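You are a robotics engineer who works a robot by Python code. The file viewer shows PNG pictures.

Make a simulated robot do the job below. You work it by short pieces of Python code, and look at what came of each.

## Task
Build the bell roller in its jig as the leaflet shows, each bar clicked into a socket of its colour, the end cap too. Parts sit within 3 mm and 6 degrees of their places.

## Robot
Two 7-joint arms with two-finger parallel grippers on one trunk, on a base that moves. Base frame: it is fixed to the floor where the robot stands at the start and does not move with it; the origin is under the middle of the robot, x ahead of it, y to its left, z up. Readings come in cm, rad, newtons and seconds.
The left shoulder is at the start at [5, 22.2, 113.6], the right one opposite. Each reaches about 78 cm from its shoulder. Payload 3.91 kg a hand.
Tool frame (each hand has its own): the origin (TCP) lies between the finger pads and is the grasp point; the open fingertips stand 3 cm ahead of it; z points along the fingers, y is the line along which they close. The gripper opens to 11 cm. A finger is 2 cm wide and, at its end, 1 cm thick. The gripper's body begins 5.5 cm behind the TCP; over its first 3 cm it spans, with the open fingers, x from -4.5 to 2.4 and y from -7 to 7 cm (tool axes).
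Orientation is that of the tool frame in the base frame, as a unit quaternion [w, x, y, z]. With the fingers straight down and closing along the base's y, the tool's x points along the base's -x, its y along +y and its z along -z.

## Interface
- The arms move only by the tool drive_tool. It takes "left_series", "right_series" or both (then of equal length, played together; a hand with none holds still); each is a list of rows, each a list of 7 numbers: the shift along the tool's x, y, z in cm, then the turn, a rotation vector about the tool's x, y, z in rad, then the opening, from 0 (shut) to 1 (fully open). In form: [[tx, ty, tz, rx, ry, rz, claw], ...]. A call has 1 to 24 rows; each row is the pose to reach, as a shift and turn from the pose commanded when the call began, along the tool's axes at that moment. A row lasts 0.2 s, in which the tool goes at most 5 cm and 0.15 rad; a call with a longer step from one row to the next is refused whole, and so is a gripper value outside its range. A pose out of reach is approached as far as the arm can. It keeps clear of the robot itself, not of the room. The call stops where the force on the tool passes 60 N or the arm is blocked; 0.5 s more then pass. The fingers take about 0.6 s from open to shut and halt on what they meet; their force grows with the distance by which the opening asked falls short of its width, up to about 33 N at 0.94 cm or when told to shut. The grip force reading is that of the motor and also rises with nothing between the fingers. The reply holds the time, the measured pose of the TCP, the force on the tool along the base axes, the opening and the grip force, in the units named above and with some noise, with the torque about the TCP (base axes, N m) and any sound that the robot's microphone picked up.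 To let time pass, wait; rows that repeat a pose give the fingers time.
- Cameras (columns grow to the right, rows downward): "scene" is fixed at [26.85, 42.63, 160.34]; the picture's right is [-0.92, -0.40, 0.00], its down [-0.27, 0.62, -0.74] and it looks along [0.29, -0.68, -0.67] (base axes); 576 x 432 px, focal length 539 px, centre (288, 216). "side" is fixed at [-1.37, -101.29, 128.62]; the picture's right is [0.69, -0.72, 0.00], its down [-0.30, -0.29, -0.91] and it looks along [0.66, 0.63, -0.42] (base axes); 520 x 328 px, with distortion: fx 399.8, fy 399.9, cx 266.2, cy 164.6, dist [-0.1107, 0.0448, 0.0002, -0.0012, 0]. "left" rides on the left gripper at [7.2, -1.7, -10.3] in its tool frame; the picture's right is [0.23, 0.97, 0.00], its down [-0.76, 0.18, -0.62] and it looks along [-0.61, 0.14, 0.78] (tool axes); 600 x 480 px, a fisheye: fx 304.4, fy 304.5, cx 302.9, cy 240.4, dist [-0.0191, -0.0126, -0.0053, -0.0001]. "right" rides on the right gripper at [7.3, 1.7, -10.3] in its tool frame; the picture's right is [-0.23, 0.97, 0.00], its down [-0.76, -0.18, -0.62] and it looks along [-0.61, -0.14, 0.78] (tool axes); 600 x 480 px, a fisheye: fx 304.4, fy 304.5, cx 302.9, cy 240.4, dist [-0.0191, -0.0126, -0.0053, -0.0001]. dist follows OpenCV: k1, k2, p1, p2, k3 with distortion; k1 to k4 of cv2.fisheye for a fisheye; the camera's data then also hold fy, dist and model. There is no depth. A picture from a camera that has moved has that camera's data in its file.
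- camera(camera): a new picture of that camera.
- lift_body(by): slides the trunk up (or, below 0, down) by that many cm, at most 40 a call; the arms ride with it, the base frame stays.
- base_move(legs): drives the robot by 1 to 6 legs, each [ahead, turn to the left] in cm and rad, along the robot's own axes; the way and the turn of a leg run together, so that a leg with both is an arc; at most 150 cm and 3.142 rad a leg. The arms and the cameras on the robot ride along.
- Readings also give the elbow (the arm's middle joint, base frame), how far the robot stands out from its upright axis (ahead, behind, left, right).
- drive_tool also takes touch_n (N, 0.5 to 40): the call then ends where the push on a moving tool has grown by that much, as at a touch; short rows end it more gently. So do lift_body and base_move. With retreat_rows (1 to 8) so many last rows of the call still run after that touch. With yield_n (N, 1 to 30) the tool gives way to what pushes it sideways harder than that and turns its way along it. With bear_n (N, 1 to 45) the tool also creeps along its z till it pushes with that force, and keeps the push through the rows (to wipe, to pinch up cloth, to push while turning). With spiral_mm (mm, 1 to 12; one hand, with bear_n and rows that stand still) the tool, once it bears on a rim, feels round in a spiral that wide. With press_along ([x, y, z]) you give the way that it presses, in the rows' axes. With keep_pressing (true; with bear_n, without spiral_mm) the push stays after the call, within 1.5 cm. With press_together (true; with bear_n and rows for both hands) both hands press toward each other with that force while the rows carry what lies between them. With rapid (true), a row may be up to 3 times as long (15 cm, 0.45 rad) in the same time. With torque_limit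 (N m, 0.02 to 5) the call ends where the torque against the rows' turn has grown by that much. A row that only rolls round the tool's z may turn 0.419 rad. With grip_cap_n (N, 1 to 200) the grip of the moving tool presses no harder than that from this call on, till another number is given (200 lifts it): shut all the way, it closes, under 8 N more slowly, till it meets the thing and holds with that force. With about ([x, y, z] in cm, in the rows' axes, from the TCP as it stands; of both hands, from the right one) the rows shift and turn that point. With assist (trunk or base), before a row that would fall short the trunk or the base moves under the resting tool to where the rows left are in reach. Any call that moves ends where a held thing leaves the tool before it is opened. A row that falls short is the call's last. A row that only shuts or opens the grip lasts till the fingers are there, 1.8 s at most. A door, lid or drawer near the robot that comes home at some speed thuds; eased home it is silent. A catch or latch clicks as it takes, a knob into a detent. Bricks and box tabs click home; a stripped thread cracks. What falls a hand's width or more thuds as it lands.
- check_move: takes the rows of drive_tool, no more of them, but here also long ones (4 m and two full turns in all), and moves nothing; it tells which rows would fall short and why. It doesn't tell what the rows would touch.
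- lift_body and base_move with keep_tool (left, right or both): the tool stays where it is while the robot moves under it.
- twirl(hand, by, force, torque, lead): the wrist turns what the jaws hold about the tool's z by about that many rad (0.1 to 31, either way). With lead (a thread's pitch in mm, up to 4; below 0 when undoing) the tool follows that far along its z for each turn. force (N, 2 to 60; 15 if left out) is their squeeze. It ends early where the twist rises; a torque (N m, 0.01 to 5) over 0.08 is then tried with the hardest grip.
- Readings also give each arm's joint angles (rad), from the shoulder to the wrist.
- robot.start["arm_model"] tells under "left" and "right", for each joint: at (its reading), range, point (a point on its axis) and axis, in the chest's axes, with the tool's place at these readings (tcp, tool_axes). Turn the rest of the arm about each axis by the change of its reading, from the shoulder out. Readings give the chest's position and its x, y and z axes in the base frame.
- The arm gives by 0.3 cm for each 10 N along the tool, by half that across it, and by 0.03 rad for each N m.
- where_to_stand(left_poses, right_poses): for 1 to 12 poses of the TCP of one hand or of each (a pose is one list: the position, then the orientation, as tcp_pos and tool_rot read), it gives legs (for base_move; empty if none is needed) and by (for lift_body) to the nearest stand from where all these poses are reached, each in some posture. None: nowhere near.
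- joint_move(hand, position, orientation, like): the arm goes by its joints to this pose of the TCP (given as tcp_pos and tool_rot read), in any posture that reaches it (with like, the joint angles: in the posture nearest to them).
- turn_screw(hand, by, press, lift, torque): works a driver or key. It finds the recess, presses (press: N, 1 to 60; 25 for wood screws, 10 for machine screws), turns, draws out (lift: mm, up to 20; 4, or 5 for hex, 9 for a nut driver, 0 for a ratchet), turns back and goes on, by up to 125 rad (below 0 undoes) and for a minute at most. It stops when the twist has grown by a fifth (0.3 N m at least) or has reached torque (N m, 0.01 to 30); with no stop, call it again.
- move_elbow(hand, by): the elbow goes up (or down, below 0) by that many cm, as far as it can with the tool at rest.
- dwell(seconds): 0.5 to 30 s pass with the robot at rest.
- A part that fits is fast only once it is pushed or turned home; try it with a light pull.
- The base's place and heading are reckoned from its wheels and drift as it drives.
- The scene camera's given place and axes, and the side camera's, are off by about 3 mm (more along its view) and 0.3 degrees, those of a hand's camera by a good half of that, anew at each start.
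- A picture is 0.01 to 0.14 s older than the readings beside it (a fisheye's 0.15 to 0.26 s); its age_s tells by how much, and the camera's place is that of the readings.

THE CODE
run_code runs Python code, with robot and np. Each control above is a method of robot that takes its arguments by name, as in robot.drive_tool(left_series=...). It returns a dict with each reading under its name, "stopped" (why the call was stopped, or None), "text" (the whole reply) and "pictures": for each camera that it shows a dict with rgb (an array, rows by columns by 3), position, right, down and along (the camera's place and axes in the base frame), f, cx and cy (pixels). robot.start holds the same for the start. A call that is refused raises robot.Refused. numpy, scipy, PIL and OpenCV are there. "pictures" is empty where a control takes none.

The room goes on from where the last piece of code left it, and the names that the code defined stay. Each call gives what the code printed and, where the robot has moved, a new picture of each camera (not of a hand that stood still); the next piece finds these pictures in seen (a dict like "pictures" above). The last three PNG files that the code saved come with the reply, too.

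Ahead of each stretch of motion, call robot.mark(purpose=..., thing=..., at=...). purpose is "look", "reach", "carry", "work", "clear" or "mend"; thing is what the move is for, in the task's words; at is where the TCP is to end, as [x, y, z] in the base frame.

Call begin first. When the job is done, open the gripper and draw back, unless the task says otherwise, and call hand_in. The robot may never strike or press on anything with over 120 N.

Request:
begin()

```text
The code runs in /workdir/runs/start0.
t: 0.0
left_tcp_pos: [34.07, -0.19, 104.17]
left_tool_rot: [0.001, 0.0, 1.0, 0.0]
left_force: [-0.2, 0.0, -0.8]
left_moment: [0.02, 0.0, -0.01]
left_gripper_width: 10.99
left_grip_force: 0.2
left_joint angles: [1.82, 0.281, -1.503, 1.869, -1.3, 1.628, -1.536]
left_elbow: [33.28, 28.61, 120.99]
right_tcp_pos: [29.77, -35.79, 106.08]
right_tool_rot: [0.0, 0.001, 1.0, 0.0]
right_force: [-0.6, 0.9, -0.2]
right_moment: [0.0, 0.02, -0.01]
right_gripper_width: 11.04
right_grip_force: 0.0
right_joint angles: [0.895, 1.463, -0.405, 2.185, -1.328, 2.011, -2.407]
right_elbow: [9.38, -51.86, 112.47]
trunk travel left (down, up): [-37.8, 10.5]
robot x, y, heading: [-0.1, -0.12, 0.001]
stands out: [39.9, 29.3, 33.6, 58.3]
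chest position: [-0.01, 0.03, 113.65]
chest axes: [[1.0, 0.0, 0.0], [0.0, 1.0, 0.0], [0.0, 0.0, 1.0]]
at 0 s; pictures: scene, right, left, side
```

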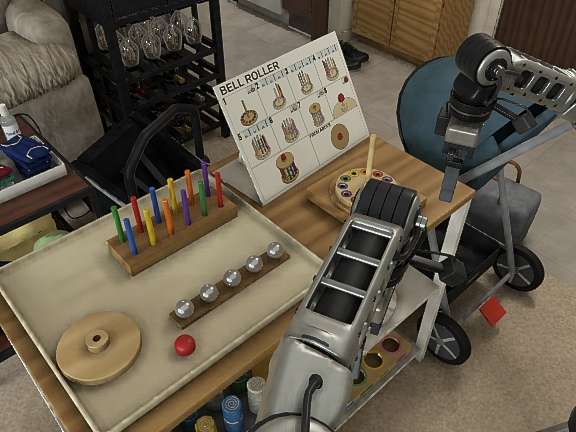

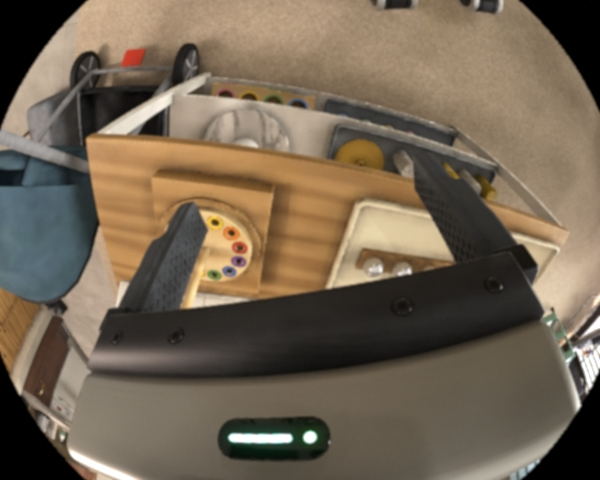

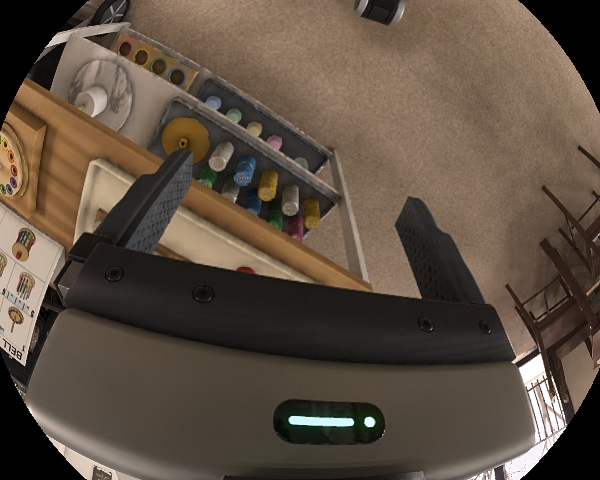

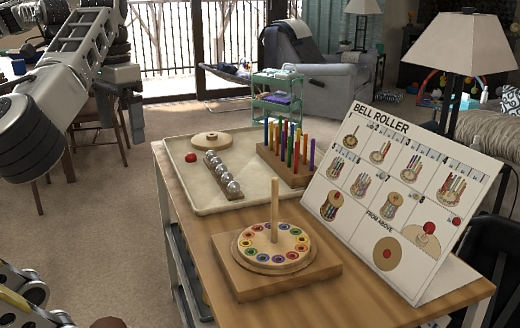

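```python
from PIL import Image
import cv2, os
print(os.getcwd())
print(robot.start.keys())
P=robot.start['pictures']
for k,v in P.items():
    print(k,{a:b for a,b in v.items() if a!='rgb'}, v['rgb'].shape)
def crop(img,box,s,name):
    im=Image.fromarray(img).crop(box)
    im=im.resize((im.width*s,im.height*s),Image.BICUBIC)
    im.save(name)
crop(P['scene']['rgb'],(205,25,385,210),6,'a.png')
crop(P['side']['rgb'],(295,95,510,310),5,'b.png')
print(robot.start['arm_model'])
```

```text
/workdir/runs/start0
dict_keys(['stopped', 'text', 't', 'left_tcp_pos', 'left_tool_rot', 'left_force', 'left_moment', 'left_gripper_width', 'left_grip_force', 'left_joint angles', 'left_elbow', 'right_tcp_pos', 'right_tool_rot', 'right_force', 'right_moment', 'right_gripper_width', 'right_grip_force', 'right_joint angles', 'right_elbow', 'trunk travel left (down, up)', 'robot x, y, heading', 'stands out', 'chest position', 'chest axes', 'pictures', 'arm_model'])
scene {'position': array([ 26.85,  42.63, 160.34]), 'right': array([-0.9184, -0.3957,  0.    ]), 'down': array([-0.2663,  0.6179, -0.7398]), 'along': array([ 0.2928, -0.6794, -0.6729]), 'f': 539.1, 'cx': 288.0, 'cy': 216.0, 'age_s': 0.043} (432, 576, 3)
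right {'position': array([ 22.63, -34.21, 116.62]), 'right': array([ 0.2279,  0.9737, -0.    ]), 'down': array([ 0.7618, -0.1783,  0.6229]), 'along': array([ 0.6065, -0.1419, -0.7823]), 'f': 304.4, 'cx': 302.9, 'cy': 240.4, 'fy': 304.5, 'dist': array([-0.0191, -0.0126, -0.0053, -0.0001]), 'model': 'fisheye', 'age_s': 0.193} (480, 600, 3)
left {'position': array([ 27.05,  -2.04, 114.7 ]), 'right': array([-0.2272,  0.9739,  0.0012]), 'down': array([0.7624, 0.1772, 0.6224]), 'along': array([ 0.606 ,  0.1423, -0.7827]), 'f': 304.4, 'cx': 302.9, 'cy': 240.4, 'fy': 304.5, 'dist': array([-0.0191, -0.0126, -0.0053, -0.0001]), 'model': 'fisheye', 'age_s': 0.244} (480, 600, 3)
side {'position': array([  -1.37, -101.29,  128.62]), 'right': array([ 0.6893, -0.7245,  0.    ]), 'down': array([-0.3037, -0.2889, -0.9079]), 'along': array([ 0.6578,  0.6258, -0.4192]), 'f': 399.8, 'cx': 266.2, 'cy': 164.6, 'fy': 399.9, 'dist': array([-0.1107,  0.0448,  0.0002, -0.0012,  0.    ]), 'model': 'radial', 'age_s': 0.036} (328, 520, 3)
{'left': {'at': [1.82108, 0.28082, -1.50308, 1.86995, -1.29992, 1.62874, -1.53606], 'range': [[-1.15192, 2.96706], [-0.40143, 2.56563], [-2.56563, 2.56563], [0.03491, 2.51327], [-2.86234, 2.86234], [-2.00713, 2.00713], [-3.00197, 3.00197]], 'point': [[5.0, 15.78, 0.0], [5.0, 22.22, 0.0], [13.31, 24.7, 2.12], [33.21, 28.55, 7.35], [34.82, 19.32, 8.42], [34.14, -0.21, 9.56], [34.14, -0.22, 4.06]], 'axis': [[0.0, -1.0, 0.0], [-0.2477, 0.0, 0.9688], [-0.9309, -0.2772, -0.238], [0.2653, -0.0651, -0.962], [0.0343, 0.9977, -0.058], [0.9994, -0.0344, -0.0002], [0.0002, 0.0001, 1.0]], 'slides': [False, False, False, False, False, False, False], 'tcp': [34.14, -0.22, -9.44], 'tool_axes': [[-1.0, -0.0003, 0.0002], [-0.0003, 1.0, -0.0001], [-0.0002, -0.0001, -1.0]]}, 'right':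 {'at': [0.89483, 1.46293, -0.40422, 2.18445, -1.32854, 2.00992, -2.40646], 'range': [[-1.15192, 2.96706], [-0.40143, 2.56563], [-2.56563, 2.56563], [0.03491, 2.51327], [-2.86234, 2.86234], [-2.00713, 2.00713], [-3.00197, 3.00197]], 'point': [[5.0, -15.78, 0.0], [5.0, -22.22, 0.0], [5.75, -31.1, -0.6], [9.26, -51.73, -1.06], [16.6, -47.71, 3.29], [29.74, -35.82, 11.62], [29.74, -35.82, 6.12]], 'axis': [[0.0, -1.0, 0.0], [-0.6256, 0.0, -0.7801], [0.084, -0.9942, -0.0674], [-0.4671, -0.099, 0.8787], [0.6713, 0.6071, 0.4252], [-0.6708, 0.7417, 0.0], [0.0001, 0.0, -1.0]], 'slides': [False, False, False, False, False, False, False], 'tcp': [29.74, -35.82, -7.38], 'tool_axes': [[-1.0, -0.0001, -0.0001], [-0.0001, 1.0, 0.0], [0.0001, 0.0, -1.0]]}}
at 0 s; pictures: a.png, b.png
```

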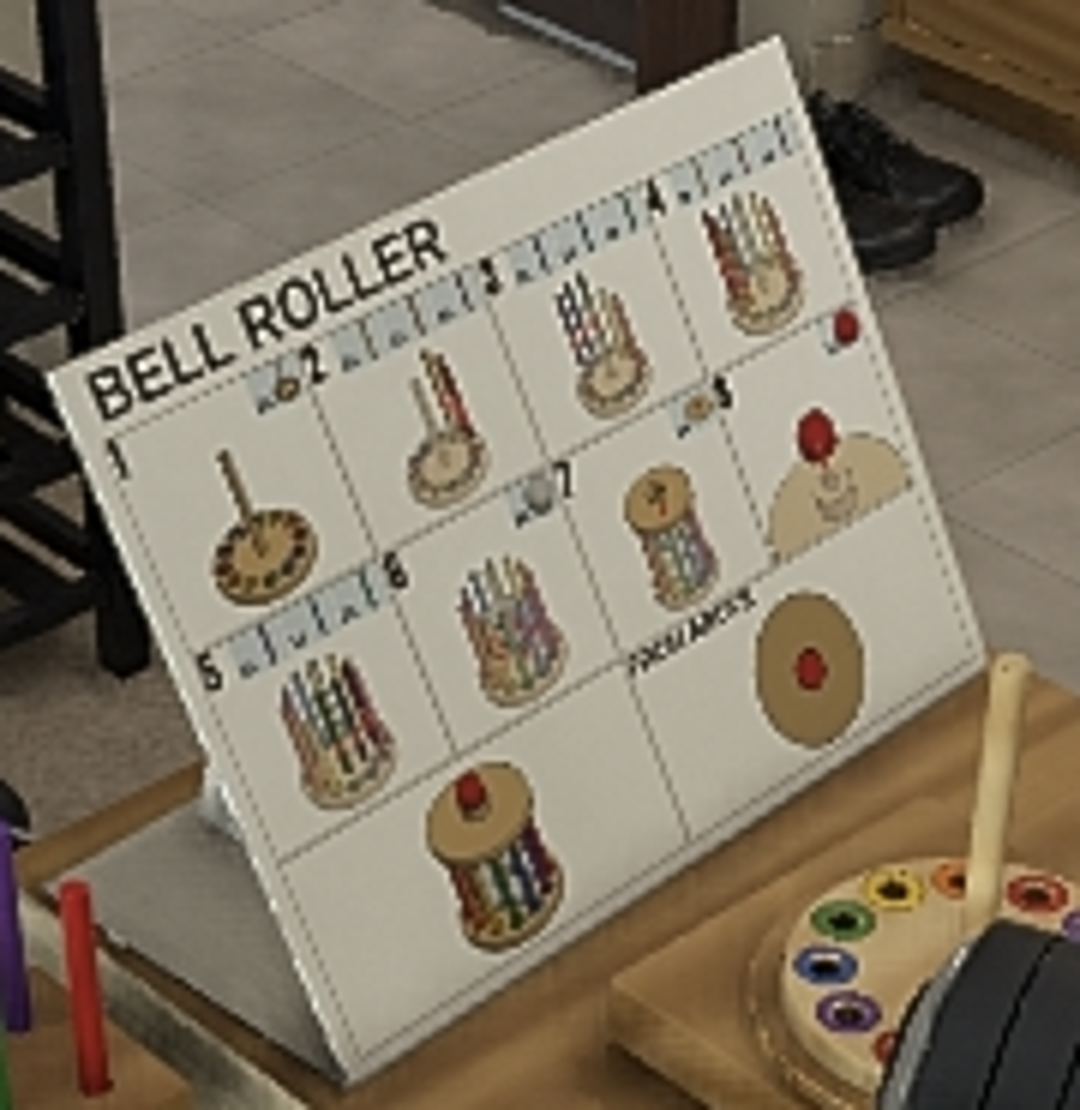

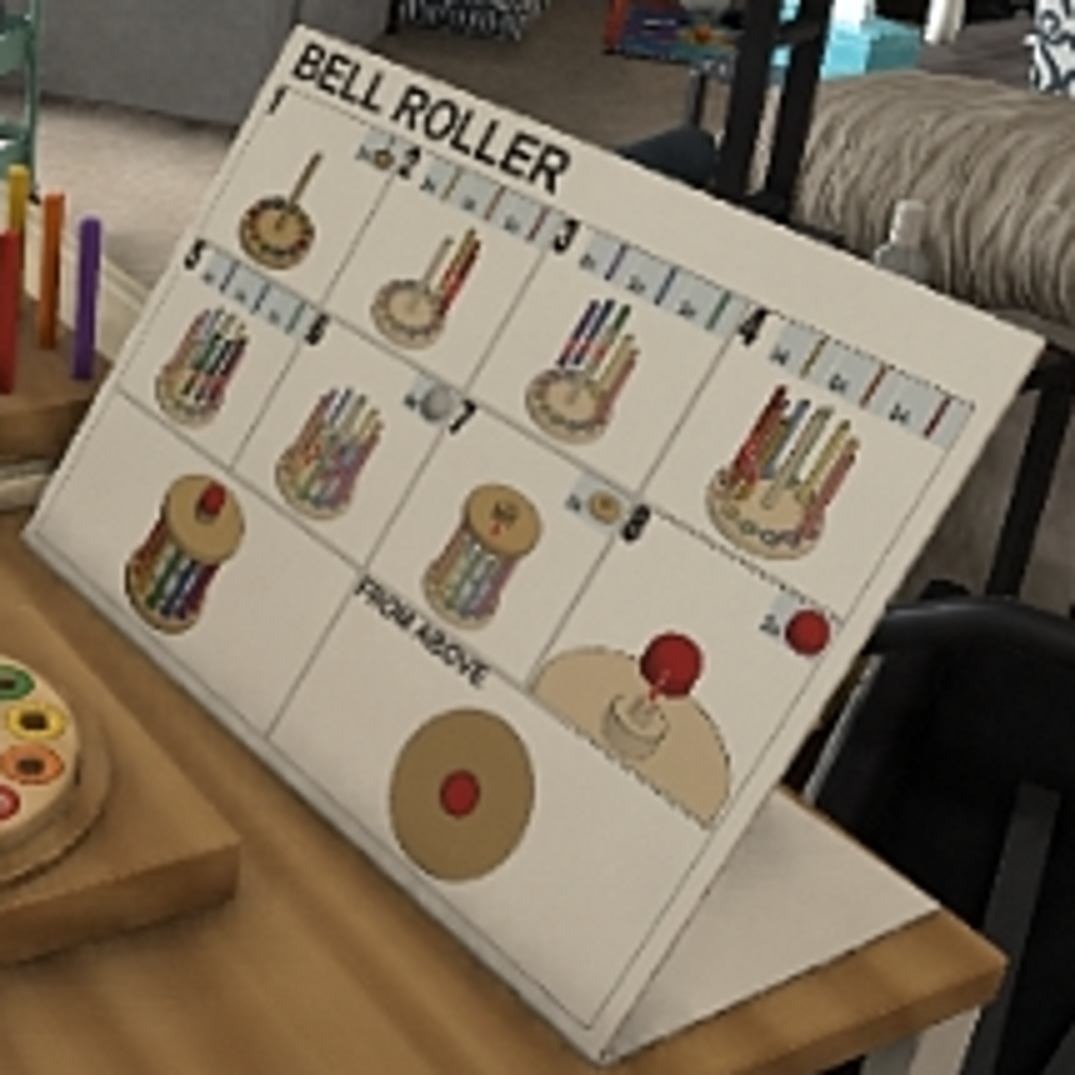

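```python
def avg(cam,n=12):
    ims=[]
    for i in range(n):
        r=robot.camera(camera=cam)
        p=r['pictures'][cam]
        ims.append(p['rgb'].astype(np.float32))
    p=dict(p); p['rgb']=np.clip(np.mean(ims,0)+.5,0,255).astype(np.uint8); p['f32']=np.mean(ims,0)
    return p,r
S0,r=avg('scene'); D0,r=avg('side')
print(r['t'])
def rect(img,pts,W=1400,H=1000):
    M=cv2.getPerspectiveTransform(np.float32(pts),np.float32([[0,0],[W,0],[W,H],[0,H]]))
    return cv2.warpPerspective(img,M,(W,H),flags=cv2.INTER_LANCZOS4)
sp=np.array([[46,370],[780,36],[990,665],[345,1088]])/6+[205,25]-.5
dp=np.array([[298,25],[1046,342],[605,1064],[22,535]])/5+[295,95]-.5
Image.fromarray(rect(S0['rgb'],sp)).save('a.png')
Image.fromarray(rect(D0['rgb'],dp)).save('b.png')
```

```text
Traceback (most recent call last):
  File "code2", line 11, in <module>
    print(r['t'])
          ~^^^^^
KeyError: 't'
at 0 s; pictures: none, as the robot has not moved
```

```python
print(r.keys(), r['text'])
def rect(img,pts,W=1400,H=1000):
    M=cv2.getPerspectiveTransform(np.float32(pts),np.float32([[0,0],[W,0],[W,H],[0,H]]))
    return cv2.warpPerspective(img,M,(W,H),flags=cv2.INTER_LANCZOS4)
sp=np.array([[46,370],[780,36],[990,665],[345,1088]])/6+[205,25]-.5
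dp=np.array([[298,25],[1046,342],[605,1064],[22,535]])/5+[295,95]-.5
Image.fromarray(rect(S0['rgb'],sp)).save('a.png')
Image.fromarray(rect(D0['rgb'],dp)).save('b.png')
```

```text
dict_keys(['stopped', 'text', 'taken', 'pictures']) taken
at 0 s; pictures: a.png, b.png
```

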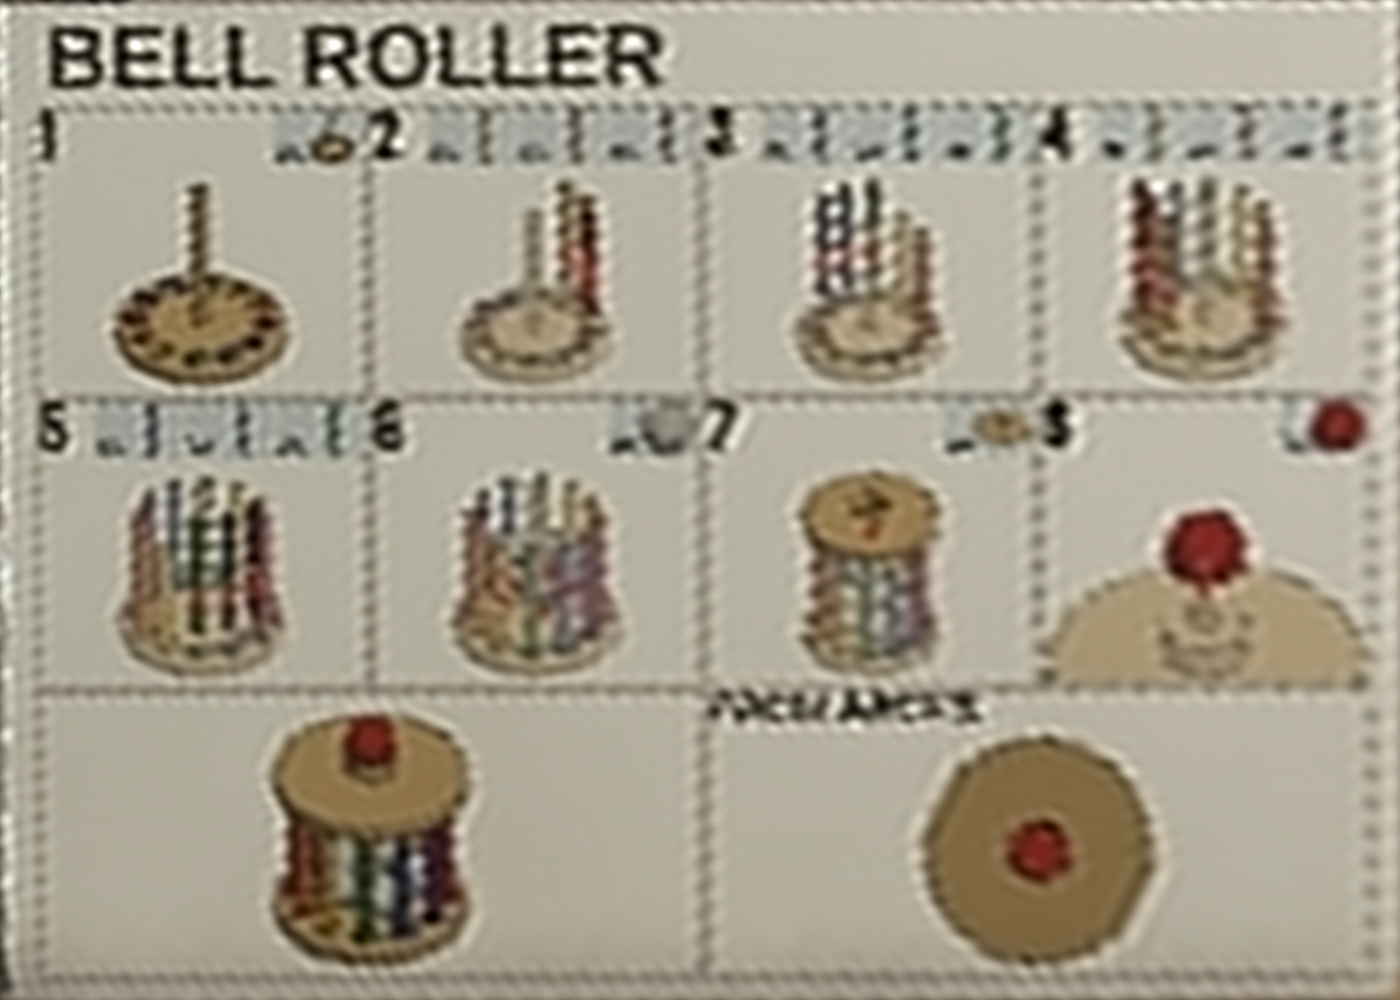

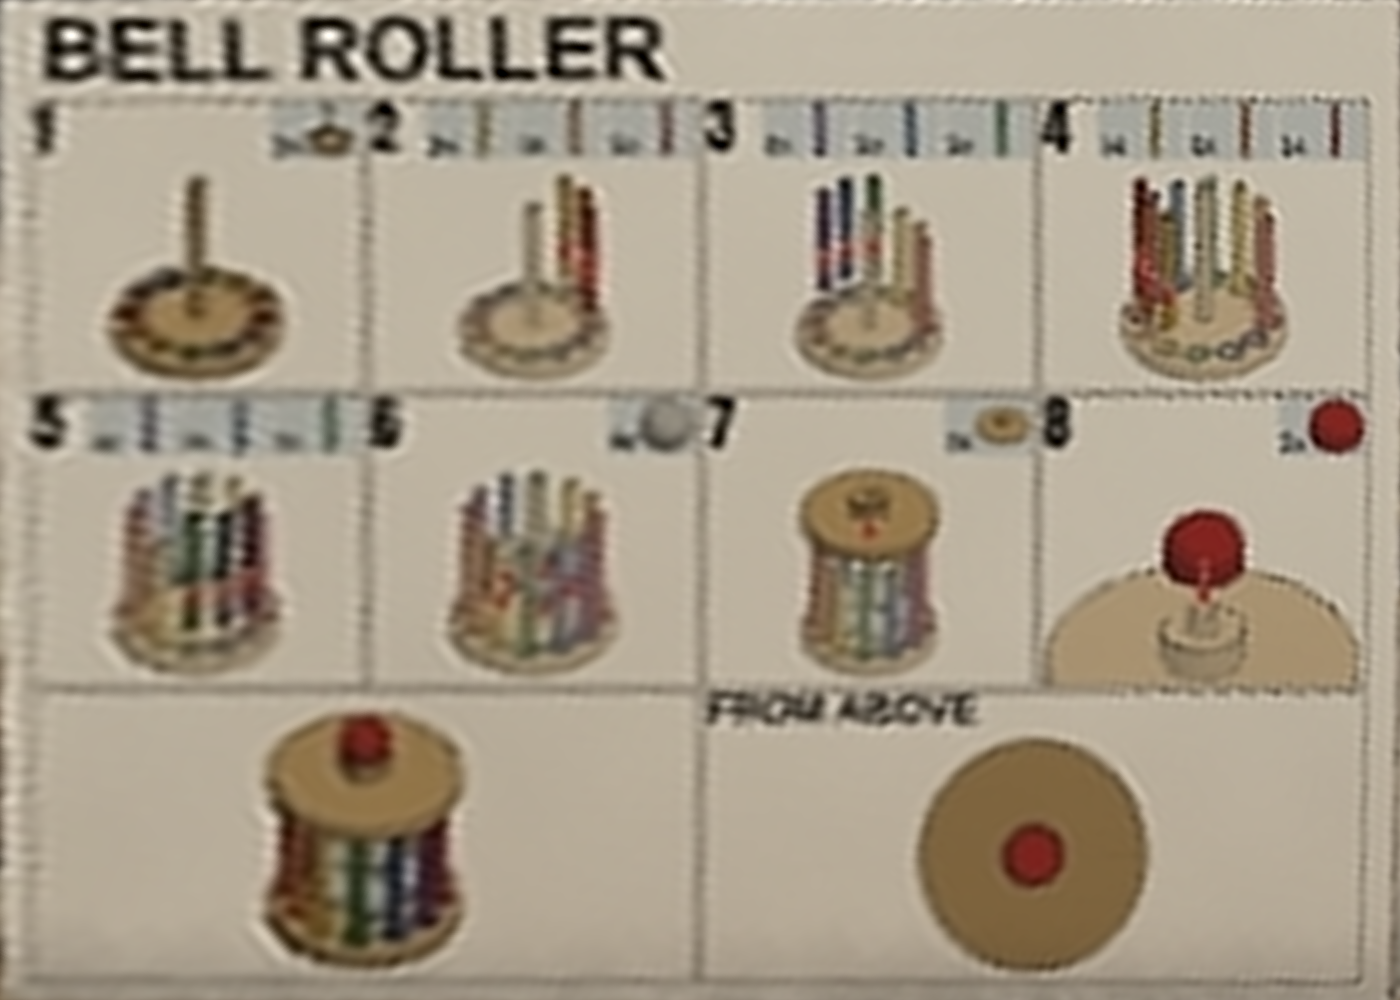

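```python
from scipy.spatial.transform import Rotation as Rot
from scipy.optimize import least_squares
from PIL import ImageDraw
def camR(p): return np.array([p['right'],p['down'],p['along']],float)
def proj(p,X):
    X=np.atleast_2d(np.array(X,float))
    c=(X-p['position'])@camR(p).T
    m=p.get('model'); fx=p['f']; fy=p.get('fy',fx)
    if m=='fisheye':
        r=np.hypot(c[:,0],c[:,1]); th=np.arctan2(r,c[:,2]); k=p['dist']
        td=th*(1+k[0]*th**2+k[1]*th**4+k[2]*th**6+k[3]*th**8)
        x=c[:,0]/np.maximum(r,1e-9)*td; y=c[:,1]/np.maximum(r,1e-9)*td
    else:
        x=c[:,0]/c[:,2]; y=c[:,1]/c[:,2]
        if m=='radial':
            k1,k2,p1,p2,k3=p['dist']; r2=x*x+y*y; d=1+k1*r2+k2*r2**2+k3*r2**3
            x,y=x*d+2*p1*x*y+p2*(r2+2*x*x), y*d+p1*(r2+2*y*y)+2*p2*x*y
    return np.stack([fx*x+p['cx'],fy*y+p['cy']],1)
def ray(p,uv):
    m=p.get('model'); fx=p['f']; fy=p.get('fy',fx)
    x=(uv[0]-p['cx'])/fx; y=(uv[1]-p['cy'])/fy
    if m=='fisheye':
        td=np.hypot(x,y); th=td; k=p['dist']
        for i in range(30): th=td/(1+k[0]*th**2+k[1]*th**4+k[2]*th**6+k[3]*th**8)
        c=np.array([x/max(td,1e-9)*np.sin(th),y/max(td,1e-9)*np.sin(th),np.cos(th)])
    else:
        if m=='radial':
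            k1,k2,p1,p2,k3=p['dist']; x0,y0=x,y
            for i in range(30):
                r2=x*x+y*y; d=1+k1*r2+k2*r2**2+k3*r2**3
                x,y=(x0-2*p1*x*y-p2*(r2+2*x*x))/d,(y0-p1*(r2+2*y*y)-2*p2*x*y)/d
        c=np.array([x,y,1.])
    d=camR(p).T@c
    return d/np.linalg.norm(d)
def onz(p,uv,z):
    d=ray(p,uv); return p['position']+d*(z-p['position'][2])/d[2]
def tri(obs):
    A=np.zeros((3,3));b=np.zeros(3)
    for p,uv in obs:
        d=ray(p,uv); M=np.eye(3)-np.outer(d,d); A+=M;b+=M@p['position']
    X=np.linalg.solve(A,b)
    return X,[np.round(proj(p,X)[0]-uv,1) for p,uv in obs]
def gcrop(p,box,s,name,pts=None,grid=10,lines=None):
    img=p['rgb'] if isinstance(p,dict) else p
    im=Image.fromarray(img).crop(box); im=im.resize((im.width*s,im.height*s),Image.BICUBIC)
    d=ImageDraw.Draw(im)
    f=lambda u,v:((u-box[0]+.5)*s,(v-box[1]+.5)*s)
    if grid:
        for u in range(-(-box[0]//grid)*grid,box[2],grid):
            x,_=f(u,0); d.line([x,0,x,8],fill='cyan'); d.text((x+2,8),str(u),fill='cyan')
        for v in range(-(-box[1]//grid)*grid,box[3],grid):
            _,y=f(0,v); d.line([0,y,8,y],fill='cyan'); d.text((10,y-5),str(v),fill='cyan')
    if pts is not None:
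        for uv in pts:
            x,y=f(*uv); d.line([x-4,y,x+4,y],fill='magenta'); d.line([x,y-4,x,y+4],fill='magenta')
    if lines is not None:
        for L in lines:
            d.line([f(*uv) for uv in L],fill='cyan')
    im.save(name)
def uv(box,s,x,y): return np.array([x/s+box[0]-.5,y/s+box[1]-.5])
np.set_printoptions(precision=2,suppress=True,linewidth=150)
gcrop(S0,(95,150,255,290),8,'a.png')
gcrop(D0,(180,105,330,210),8,'b.png')
gcrop(D0,(200,168,355,310),8,'c.png')
```

```text
at 0 s; pictures: a.png, b.png, c.png
```

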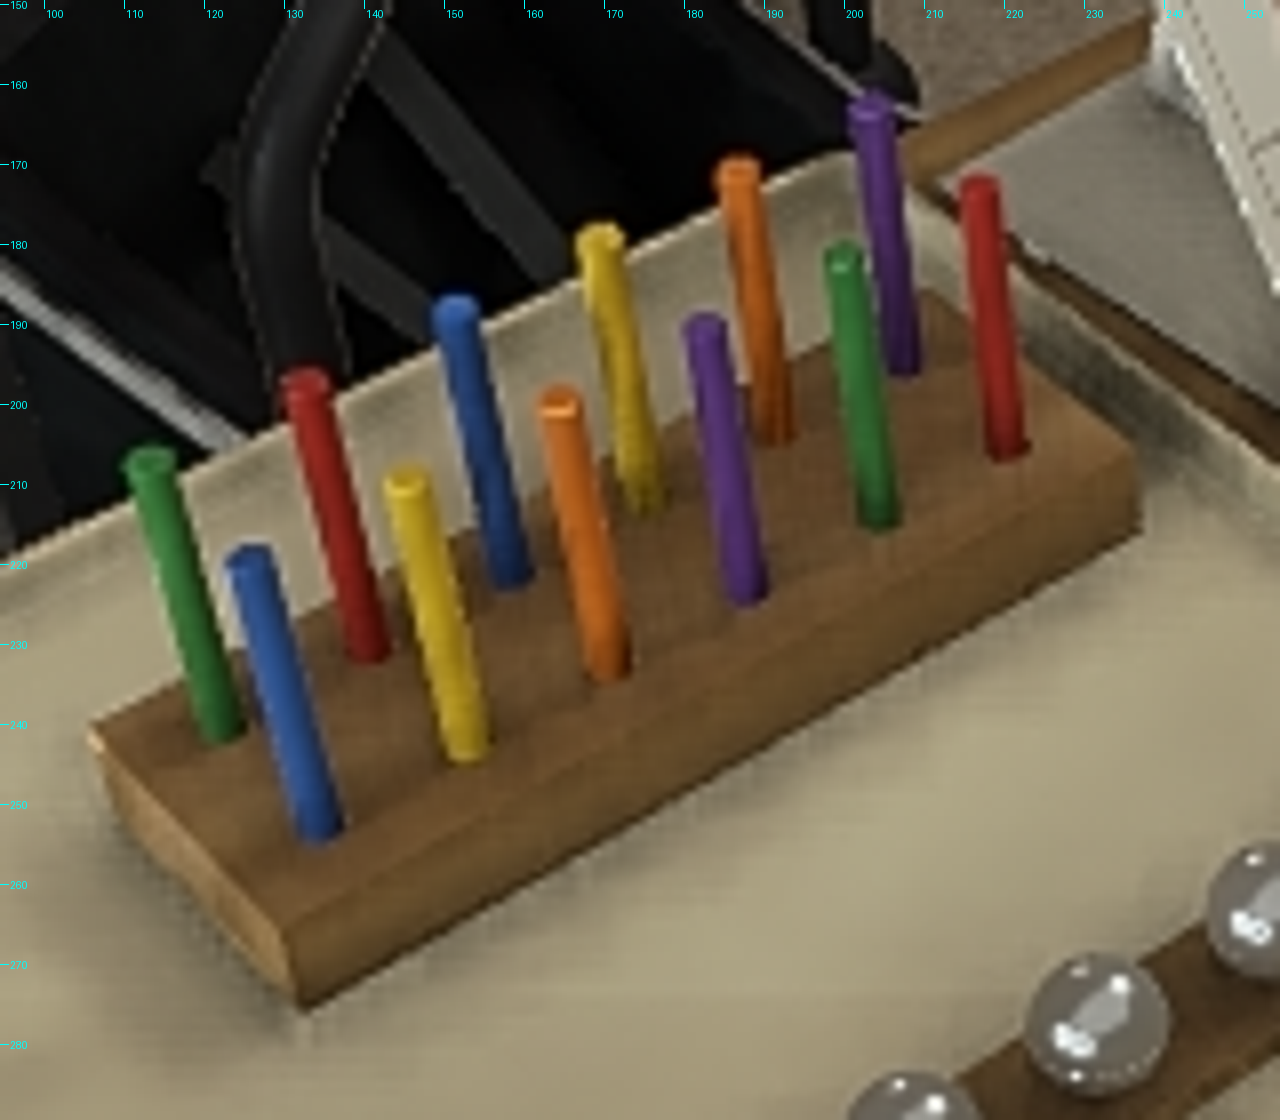

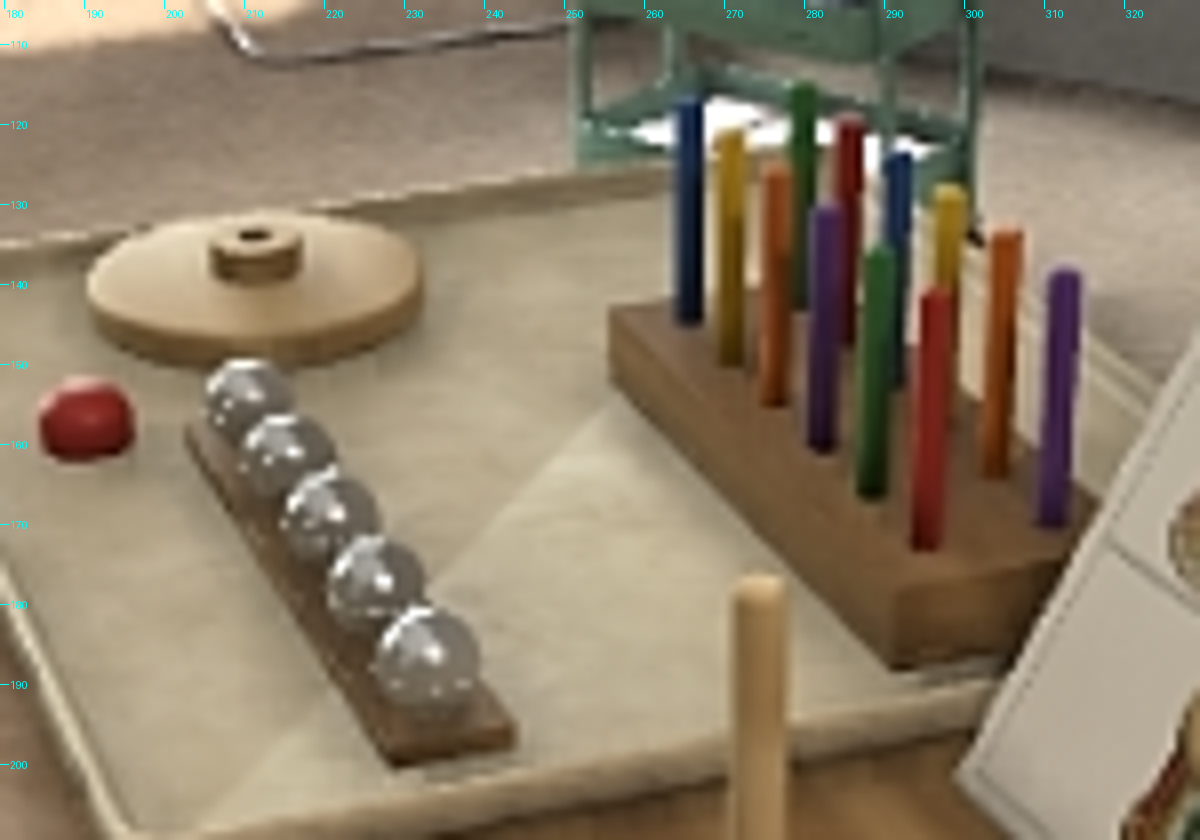

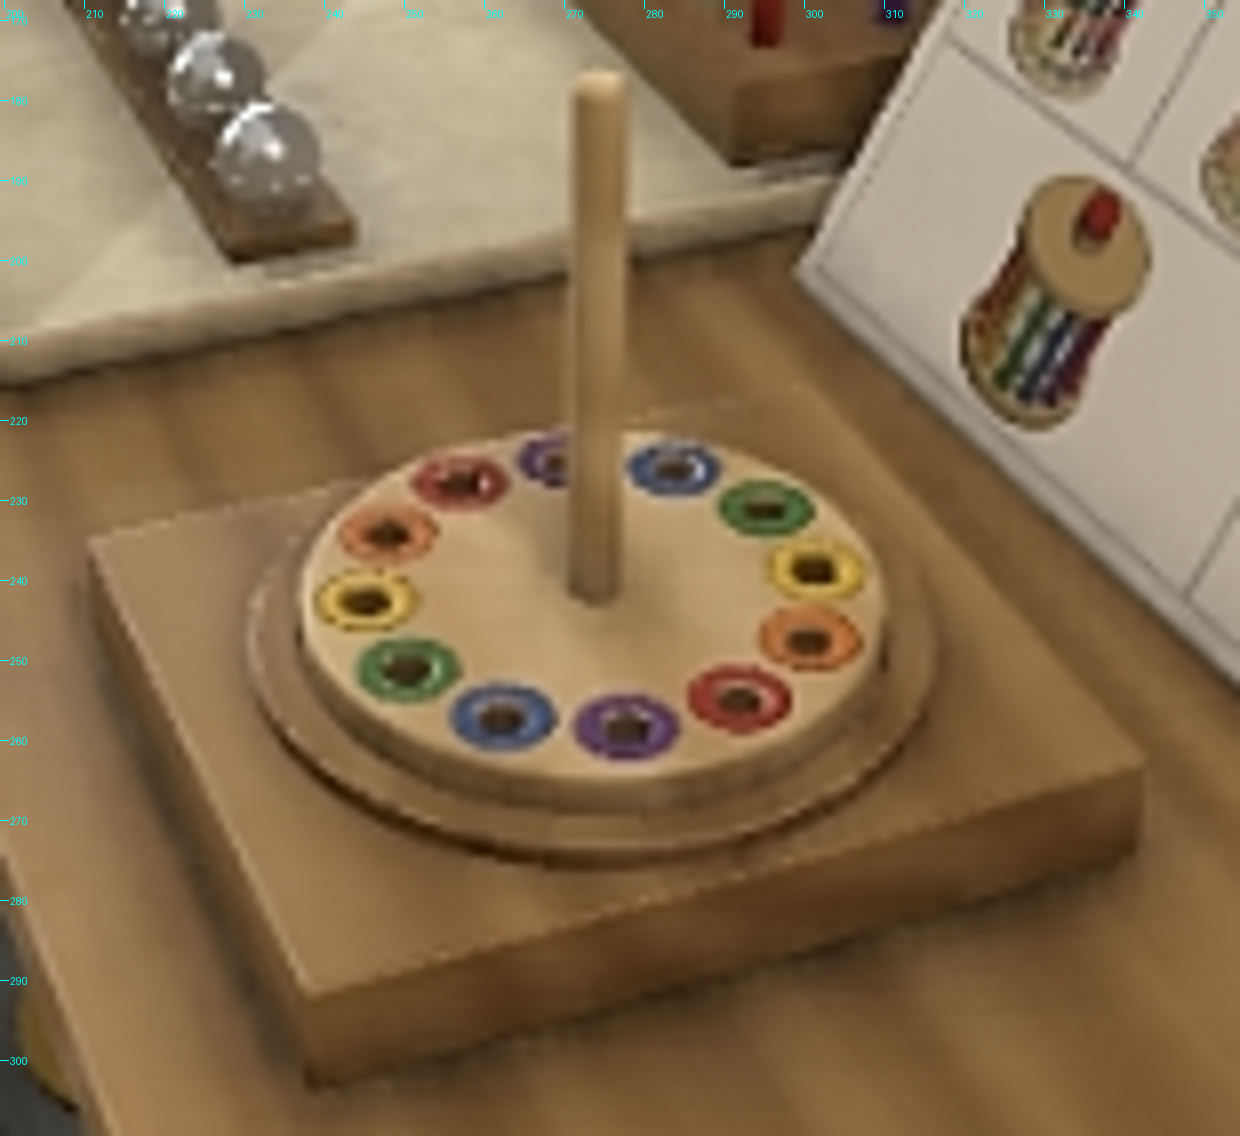

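```python
R0,_=avg('right'); L0,_=avg('left')
gcrop(S0,(300,125,430,235),9,'a.png')
gcrop(S0,(45,230,300,400),5,'b.png')
gcrop(R0,(140,160,290,310),8,'c.png')
```

```text
at 0 s; pictures: a.png, b.png, c.png
```

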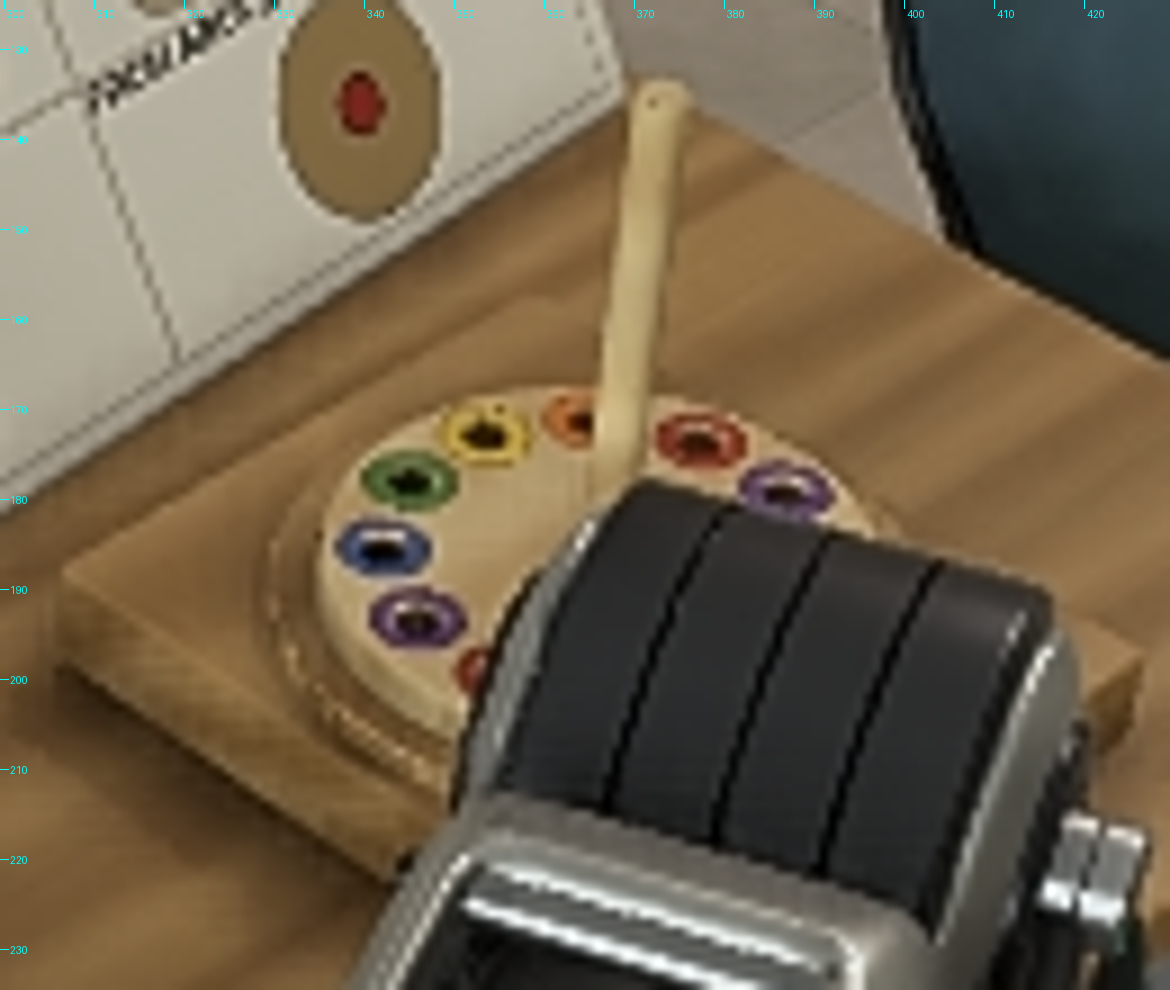

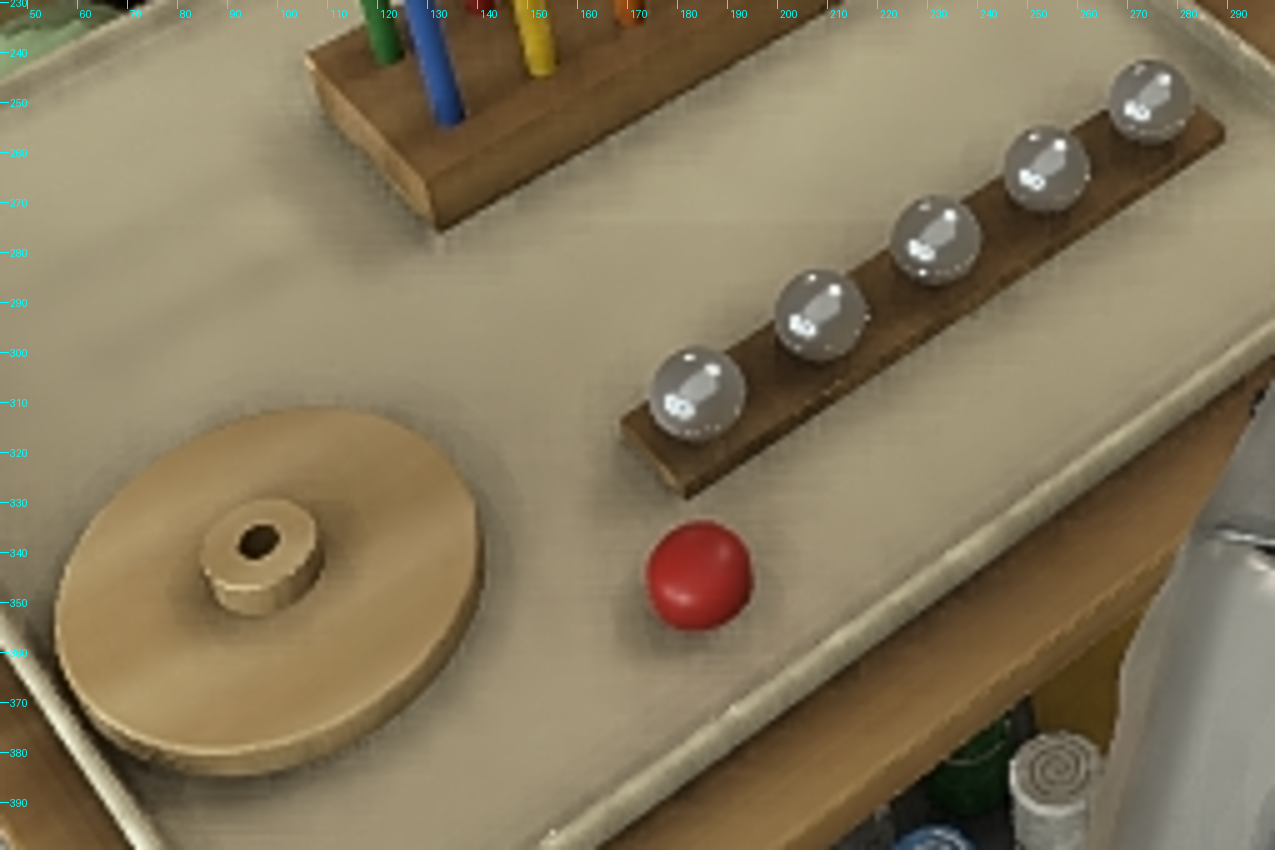

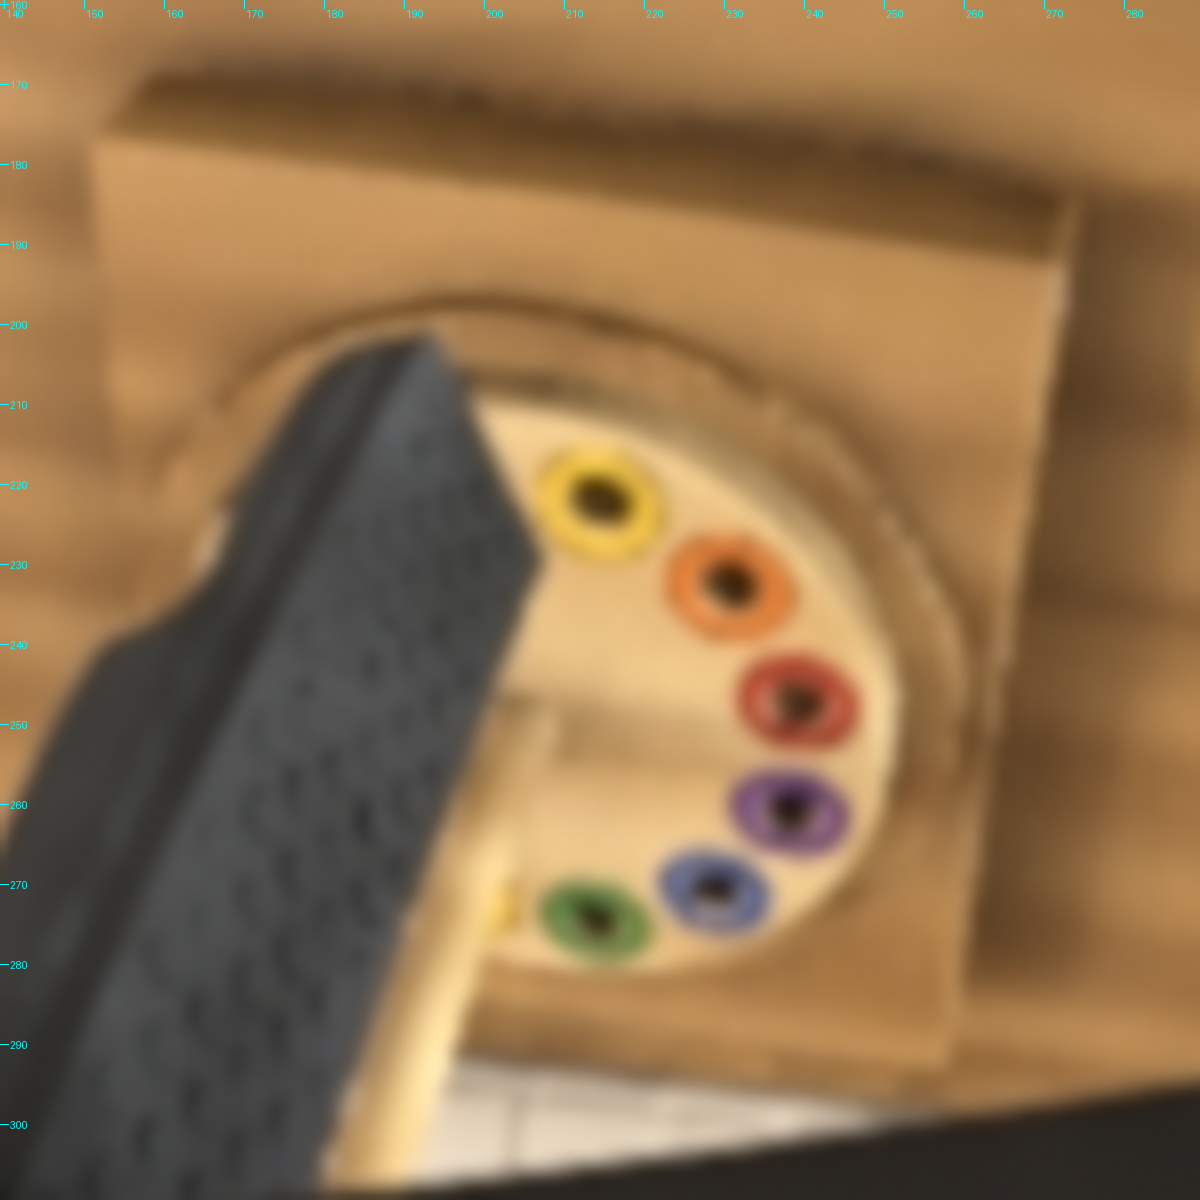

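```python
bS=(95,150,255,290); bD=(180,105,330,210)
# bar tops (centre of top face), bar bases
barS={'fB':((249,561),(319,827)),'fY':((407,482),(468,748)),'fO':((560,402),(609,669)),'fP':((705,328),(747,591)),'fG':((843,257),(879,517)),'fR':((978,188),(1006,448)),
'bG':((151,462),(223,730)),'bR':((307,384),(368,650)),'bB':((456,310),(510,577)),'bY':((600,239),(645,503)),'bO':((738,171),(774,433)),'bP':((871,105),(901,364))}
barD={'fB':((689,101),(688,320)),'fY':((731,133),(729,361)),'fO':((777,169),(774,402)),'fP':((826,207),(821,447)),'fG':((879,249),(872,494)),'fR':((936,293),(926,545)),
'bG':((804,87),None),'bR':((850,120),None),'bB':((899,153),None),'bY':((950,191),None),'bO':((1006,233),(994,473)),'bP':((1066,274),(1051,523))}
for k in barS:
    X,e=tri([(S0,uv(bS,8,*barS[k][0])),(D0,uv(bD,8,*barD[k][0]))]); s=f'{k} top {X} {e}'
    if barD[k][1]:
        X,e=tri([(S0,uv(bS,8,*barS[k][1])),(D0,uv(bD,8,*barD[k][1]))]); s+=f' base {X} {e}'
    print(s)
bJ=(200,168,355,310); bJS=(300,125,430,235); bJR=(140,160,290,310)
sockD={'Y1':(815,570),'O1':(811,639),'R1':(740,699),'P2':(627,727),'B2':(503,717),'G2':(408,669),'Y2':(365,600),'O2':(388,535),'R2':(460,482),'P1':(563,461),'B1':(674,469),'G1':(766,508)}
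sockS={'Y1':(486,435),'O1':(585,420),'R1':(701,440),'P2':(786,491),'G1':(409,480),'B1':(382,547),'P1':(418,619)}
sockR={'Y2':(600,504),'O2':(730,587),'R2':(798,704),'P1':(790,812),'B1':(716,891),'G1':(597,921)}
for k in sockD:
    o=[(D0,uv(bJ,8,*sockD[k]))]
    if k in sockS:o.append((S0,uv(bJS,9,*sockS[k])))
    if k in sockR:o.append((R0,uv(bJR,8,*sockR[k])))
    if len(o)>1: print(k,*tri(o))
print('post',*tri([(D0,uv(bJ,8,601,88)),(S0,uv(bJS,9,661,100))]))
bB=(45,230,300,400)
for a,b in zip([(697,392),(821,315),(936,239),(1046,168),(1150,101)],[(249,402),(288,459),(331,516),(378,582),(428,658)]):
    print('ball',*tri([(S0,uv(bB,5,*a)),(D0,uv(bD,8,*b))]))
print('cap',*tri([(S0,uv(bB,5,699,575)),(D0,uv(bD,8,86,420))]))
print('hub',*tri([(S0,uv(bB,5,258,542)),(D0,uv(bD,8,254,236))]))
for nm,a,b in zip('TL TR BR BL'.split(),sp,dp): print('leaf',nm,*tri([(S0,a),(D0,b)]))
print('rack corner bottom',*tri([(S0,uv(bS,8,302,1010)),(D0,uv(bD,8,610,385))]))
print('rack corner top',*tri([(S0,uv(bS,8,285,925)),(D0,uv(bD,8,610,308))]))
print('rack corner2 top',*tri([(S0,uv(bS,8,1135,447)),(D0,uv(bD,8,893,585))]))
print('rack corner2 bot',*tri([(S0,uv(bS,8,1140,530)),(D0,uv(bD,8,893,670))]))
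print('jig',*tri([(R0,uv(bJR,8,1062,265)),(D0,uv(bJ,8,88,541))]))
print('jig',*tri([(R0,uv(bJR,8,92,138)),(D0,uv(bJ,8,308,997)),(S0,uv(bJS,9,1143,655))]))
print('jig',*tri([(R0,uv(bJR,8,948,1066)),(D0,uv(bJ,8,800,385)),(S0,uv(bJS,9,60,577))]))
```

```text
fB top [ 87.28 -16.49  88.55] [array([-0.6, -1.1]), array([-0.5,  0.6])] base [ 87.31 -16.42  79.1 ] [array([-0.5, -0.8]), array([-0.4,  0.5])]
fY top [ 85.41 -20.5   88.56] [array([-0.7, -1.2]), array([-0.5,  0.7])] base [ 85.45 -20.48  79.  ] [array([-0.5, -0.8]), array([-0.4,  0.5])]
fO top [ 83.55 -24.63  88.56] [array([-0.6, -1.1]), array([-0.5,  0.7])] base [ 83.65 -24.55  78.98] [array([-0.5, -0.8]), array([-0.4,  0.5])]
fP top [ 81.74 -28.7   88.53] [array([-0.6, -1.1]), array([-0.5,  0.7])] base [ 81.79 -28.68  78.97] [array([-0.4, -0.6]), array([-0.3,  0.4])]
fG top [ 79.96 -32.78  88.45] [array([-0.5, -1. ]), array([-0.5,  0.7])] base [ 79.97 -32.8   78.96] [array([-0.4, -0.6]), array([-0.3,  0.4])]
fR top [ 78.15 -36.9   88.4 ] [array([-0.5, -1. ]), array([-0.5,  0.7])] base [ 78.15 -36.89  78.89] [array([-0.4, -0.6]), array([-0.3,  0.4])]
bG top [ 91.81 -18.61  88.53] [array([-0.7, -1.2]), array([-0.5,  0.7])]
bR top [ 89.97 -22.7   88.52] [array([-0.6, -1.1]), array([-0.5,  0.7])]
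bB top [ 88.15 -26.76  88.54] [array([-0.6, -1.2]), array([-0.5,  0.7])]
bY top [ 86.3  -30.82  88.5 ] [array([-0.5, -1. ]), array([-0.5,  0.7])]
bO top [ 84.51 -34.93  88.41] [array([-0.5, -0.9]), array([-0.4,  0.6])] base [ 84.6  -34.81  78.9 ] [array([-0.3, -0.6]), array([-0.3,  0.4])]
bP top [ 82.7  -39.02  88.41] [array([-0.5, -0.9]), array([-0.5,  0.7])] base [ 82.75 -38.96  78.87] [array([-0.3, -0.4]), array([-0.2,  0.3])]
Y1 [ 53.42 -59.24  79.9 ] [array([-0.1,  0.1]), array([-0.1, -0.1])]
O1 [ 51.16 -60.99  79.84] [array([ 0., -0.]), array([-0.,  0.])]
R1 [ 48.   -61.31  79.89] [array([ 0., -0.]), array([-0.,  0.])]
P2 [ 45.29 -60.04  79.91] [array([ 0., -0.]), array([-0. ,  0.1])]
Y2 [ 43.87 -52.57  80.84] [array([ 0.7, -0.7]), array([-0. , -1.3])]
O2 [ 46.31 -50.87  80.78] [array([ 0.6, -0.7]), array([-0. , -1.2])]
R2 [ 49.25 -50.58  80.86] [array([ 0.5, -0.6]), array([-0. , -1.1])]
P1 [ 52.47 -51.52  80.17] [array([1.2, 0.4]), array([ 1.1, -1.7]), array([ 3.2, -1.6])]
B1 [ 54.27 -53.95  80.16] [array([1.1, 0.3]), array([ 1.1, -1.7]), array([ 3.1, -1.5])]
G1 [ 54.55 -56.95  80.17] [array([1.1, 0.3]), array([ 1.1, -1.7]), array([ 3.1, -1.6])]
post [ 49.01 -55.5   94.21] [array([-0.3,  0.3]), array([-0.3, -0.3])]
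ball [70.53 -8.48 78.39] [array([-0.4, -0.5]), array([-0.2,  0.2])]
ball [ 68.13 -13.72  78.32] [array([-0.4, -0.6]), array([-0.3,  0.3])]
ball [ 65.8  -18.93  78.41] [array([-0.5, -0.6]), array([-0.4,  0.4])]
ball [ 63.46 -24.19  78.38] [array([-0.5, -0.6]), array([-0.4,  0.4])]
ball [ 61.1  -29.46  78.25] [array([-0.3, -0.4]), array([-0.3,  0.3])]
cap [66.94 -2.3  76.85] [array([-0.6, -0.7]), array([-0.4,  0.3])]
hub [81.03  4.05 79.29] [array([-0.6, -0.8]), array([-0.4,  0.4])]
leaf TL [ 85.03 -49.76 101.35] [array([-0.3, -0.7]), array([-0.3,  0.6])]
leaf TR [ 70.4  -89.33 100.94] [array([-0.2, -0.8]), array([-0.7,  1. ])]
leaf BR [ 56.45 -84.05  74.82] [array([-0.3, -0.4]), array([-0.5,  0.5])]
leaf BL [ 71.11 -44.18  75.33] [array([-0.3, -0.4]), array([-0.3,  0.3])]
rack corner bottom [ 86.18 -13.09  75.68] [array([-0.1, -0.2]), array([-0.1,  0.1])]
rack corner top [ 86.03 -13.15  79.12] [array([-0.5, -0.8]), array([-0.4,  0.4])]
rack corner2 top [ 74.7  -38.27  79.03] [array([-0.4, -0.6]), array([-0.4,  0.4])]
rack corner2 bot [ 74.79 -38.32  75.71] [array([-0.4, -0.5]), array([-0.3,  0.4])]
jig [ 42.29 -43.29  78.88] [array([ 0. , -0.8]), array([ 0.4, -0.4])]
jig [ 35.03 -60.11  78.15] [array([ 3.9, -1.8]), array([1.7, 0.1]), array([ 1.6, -1.8])]
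jig [ 62.52 -51.74  78.18] [array([ 2.8, -1.9]), array([1.1, 0.1]), array([ 0.9, -1.8])]
at 0 s; pictures: none, as the robot has not moved
```

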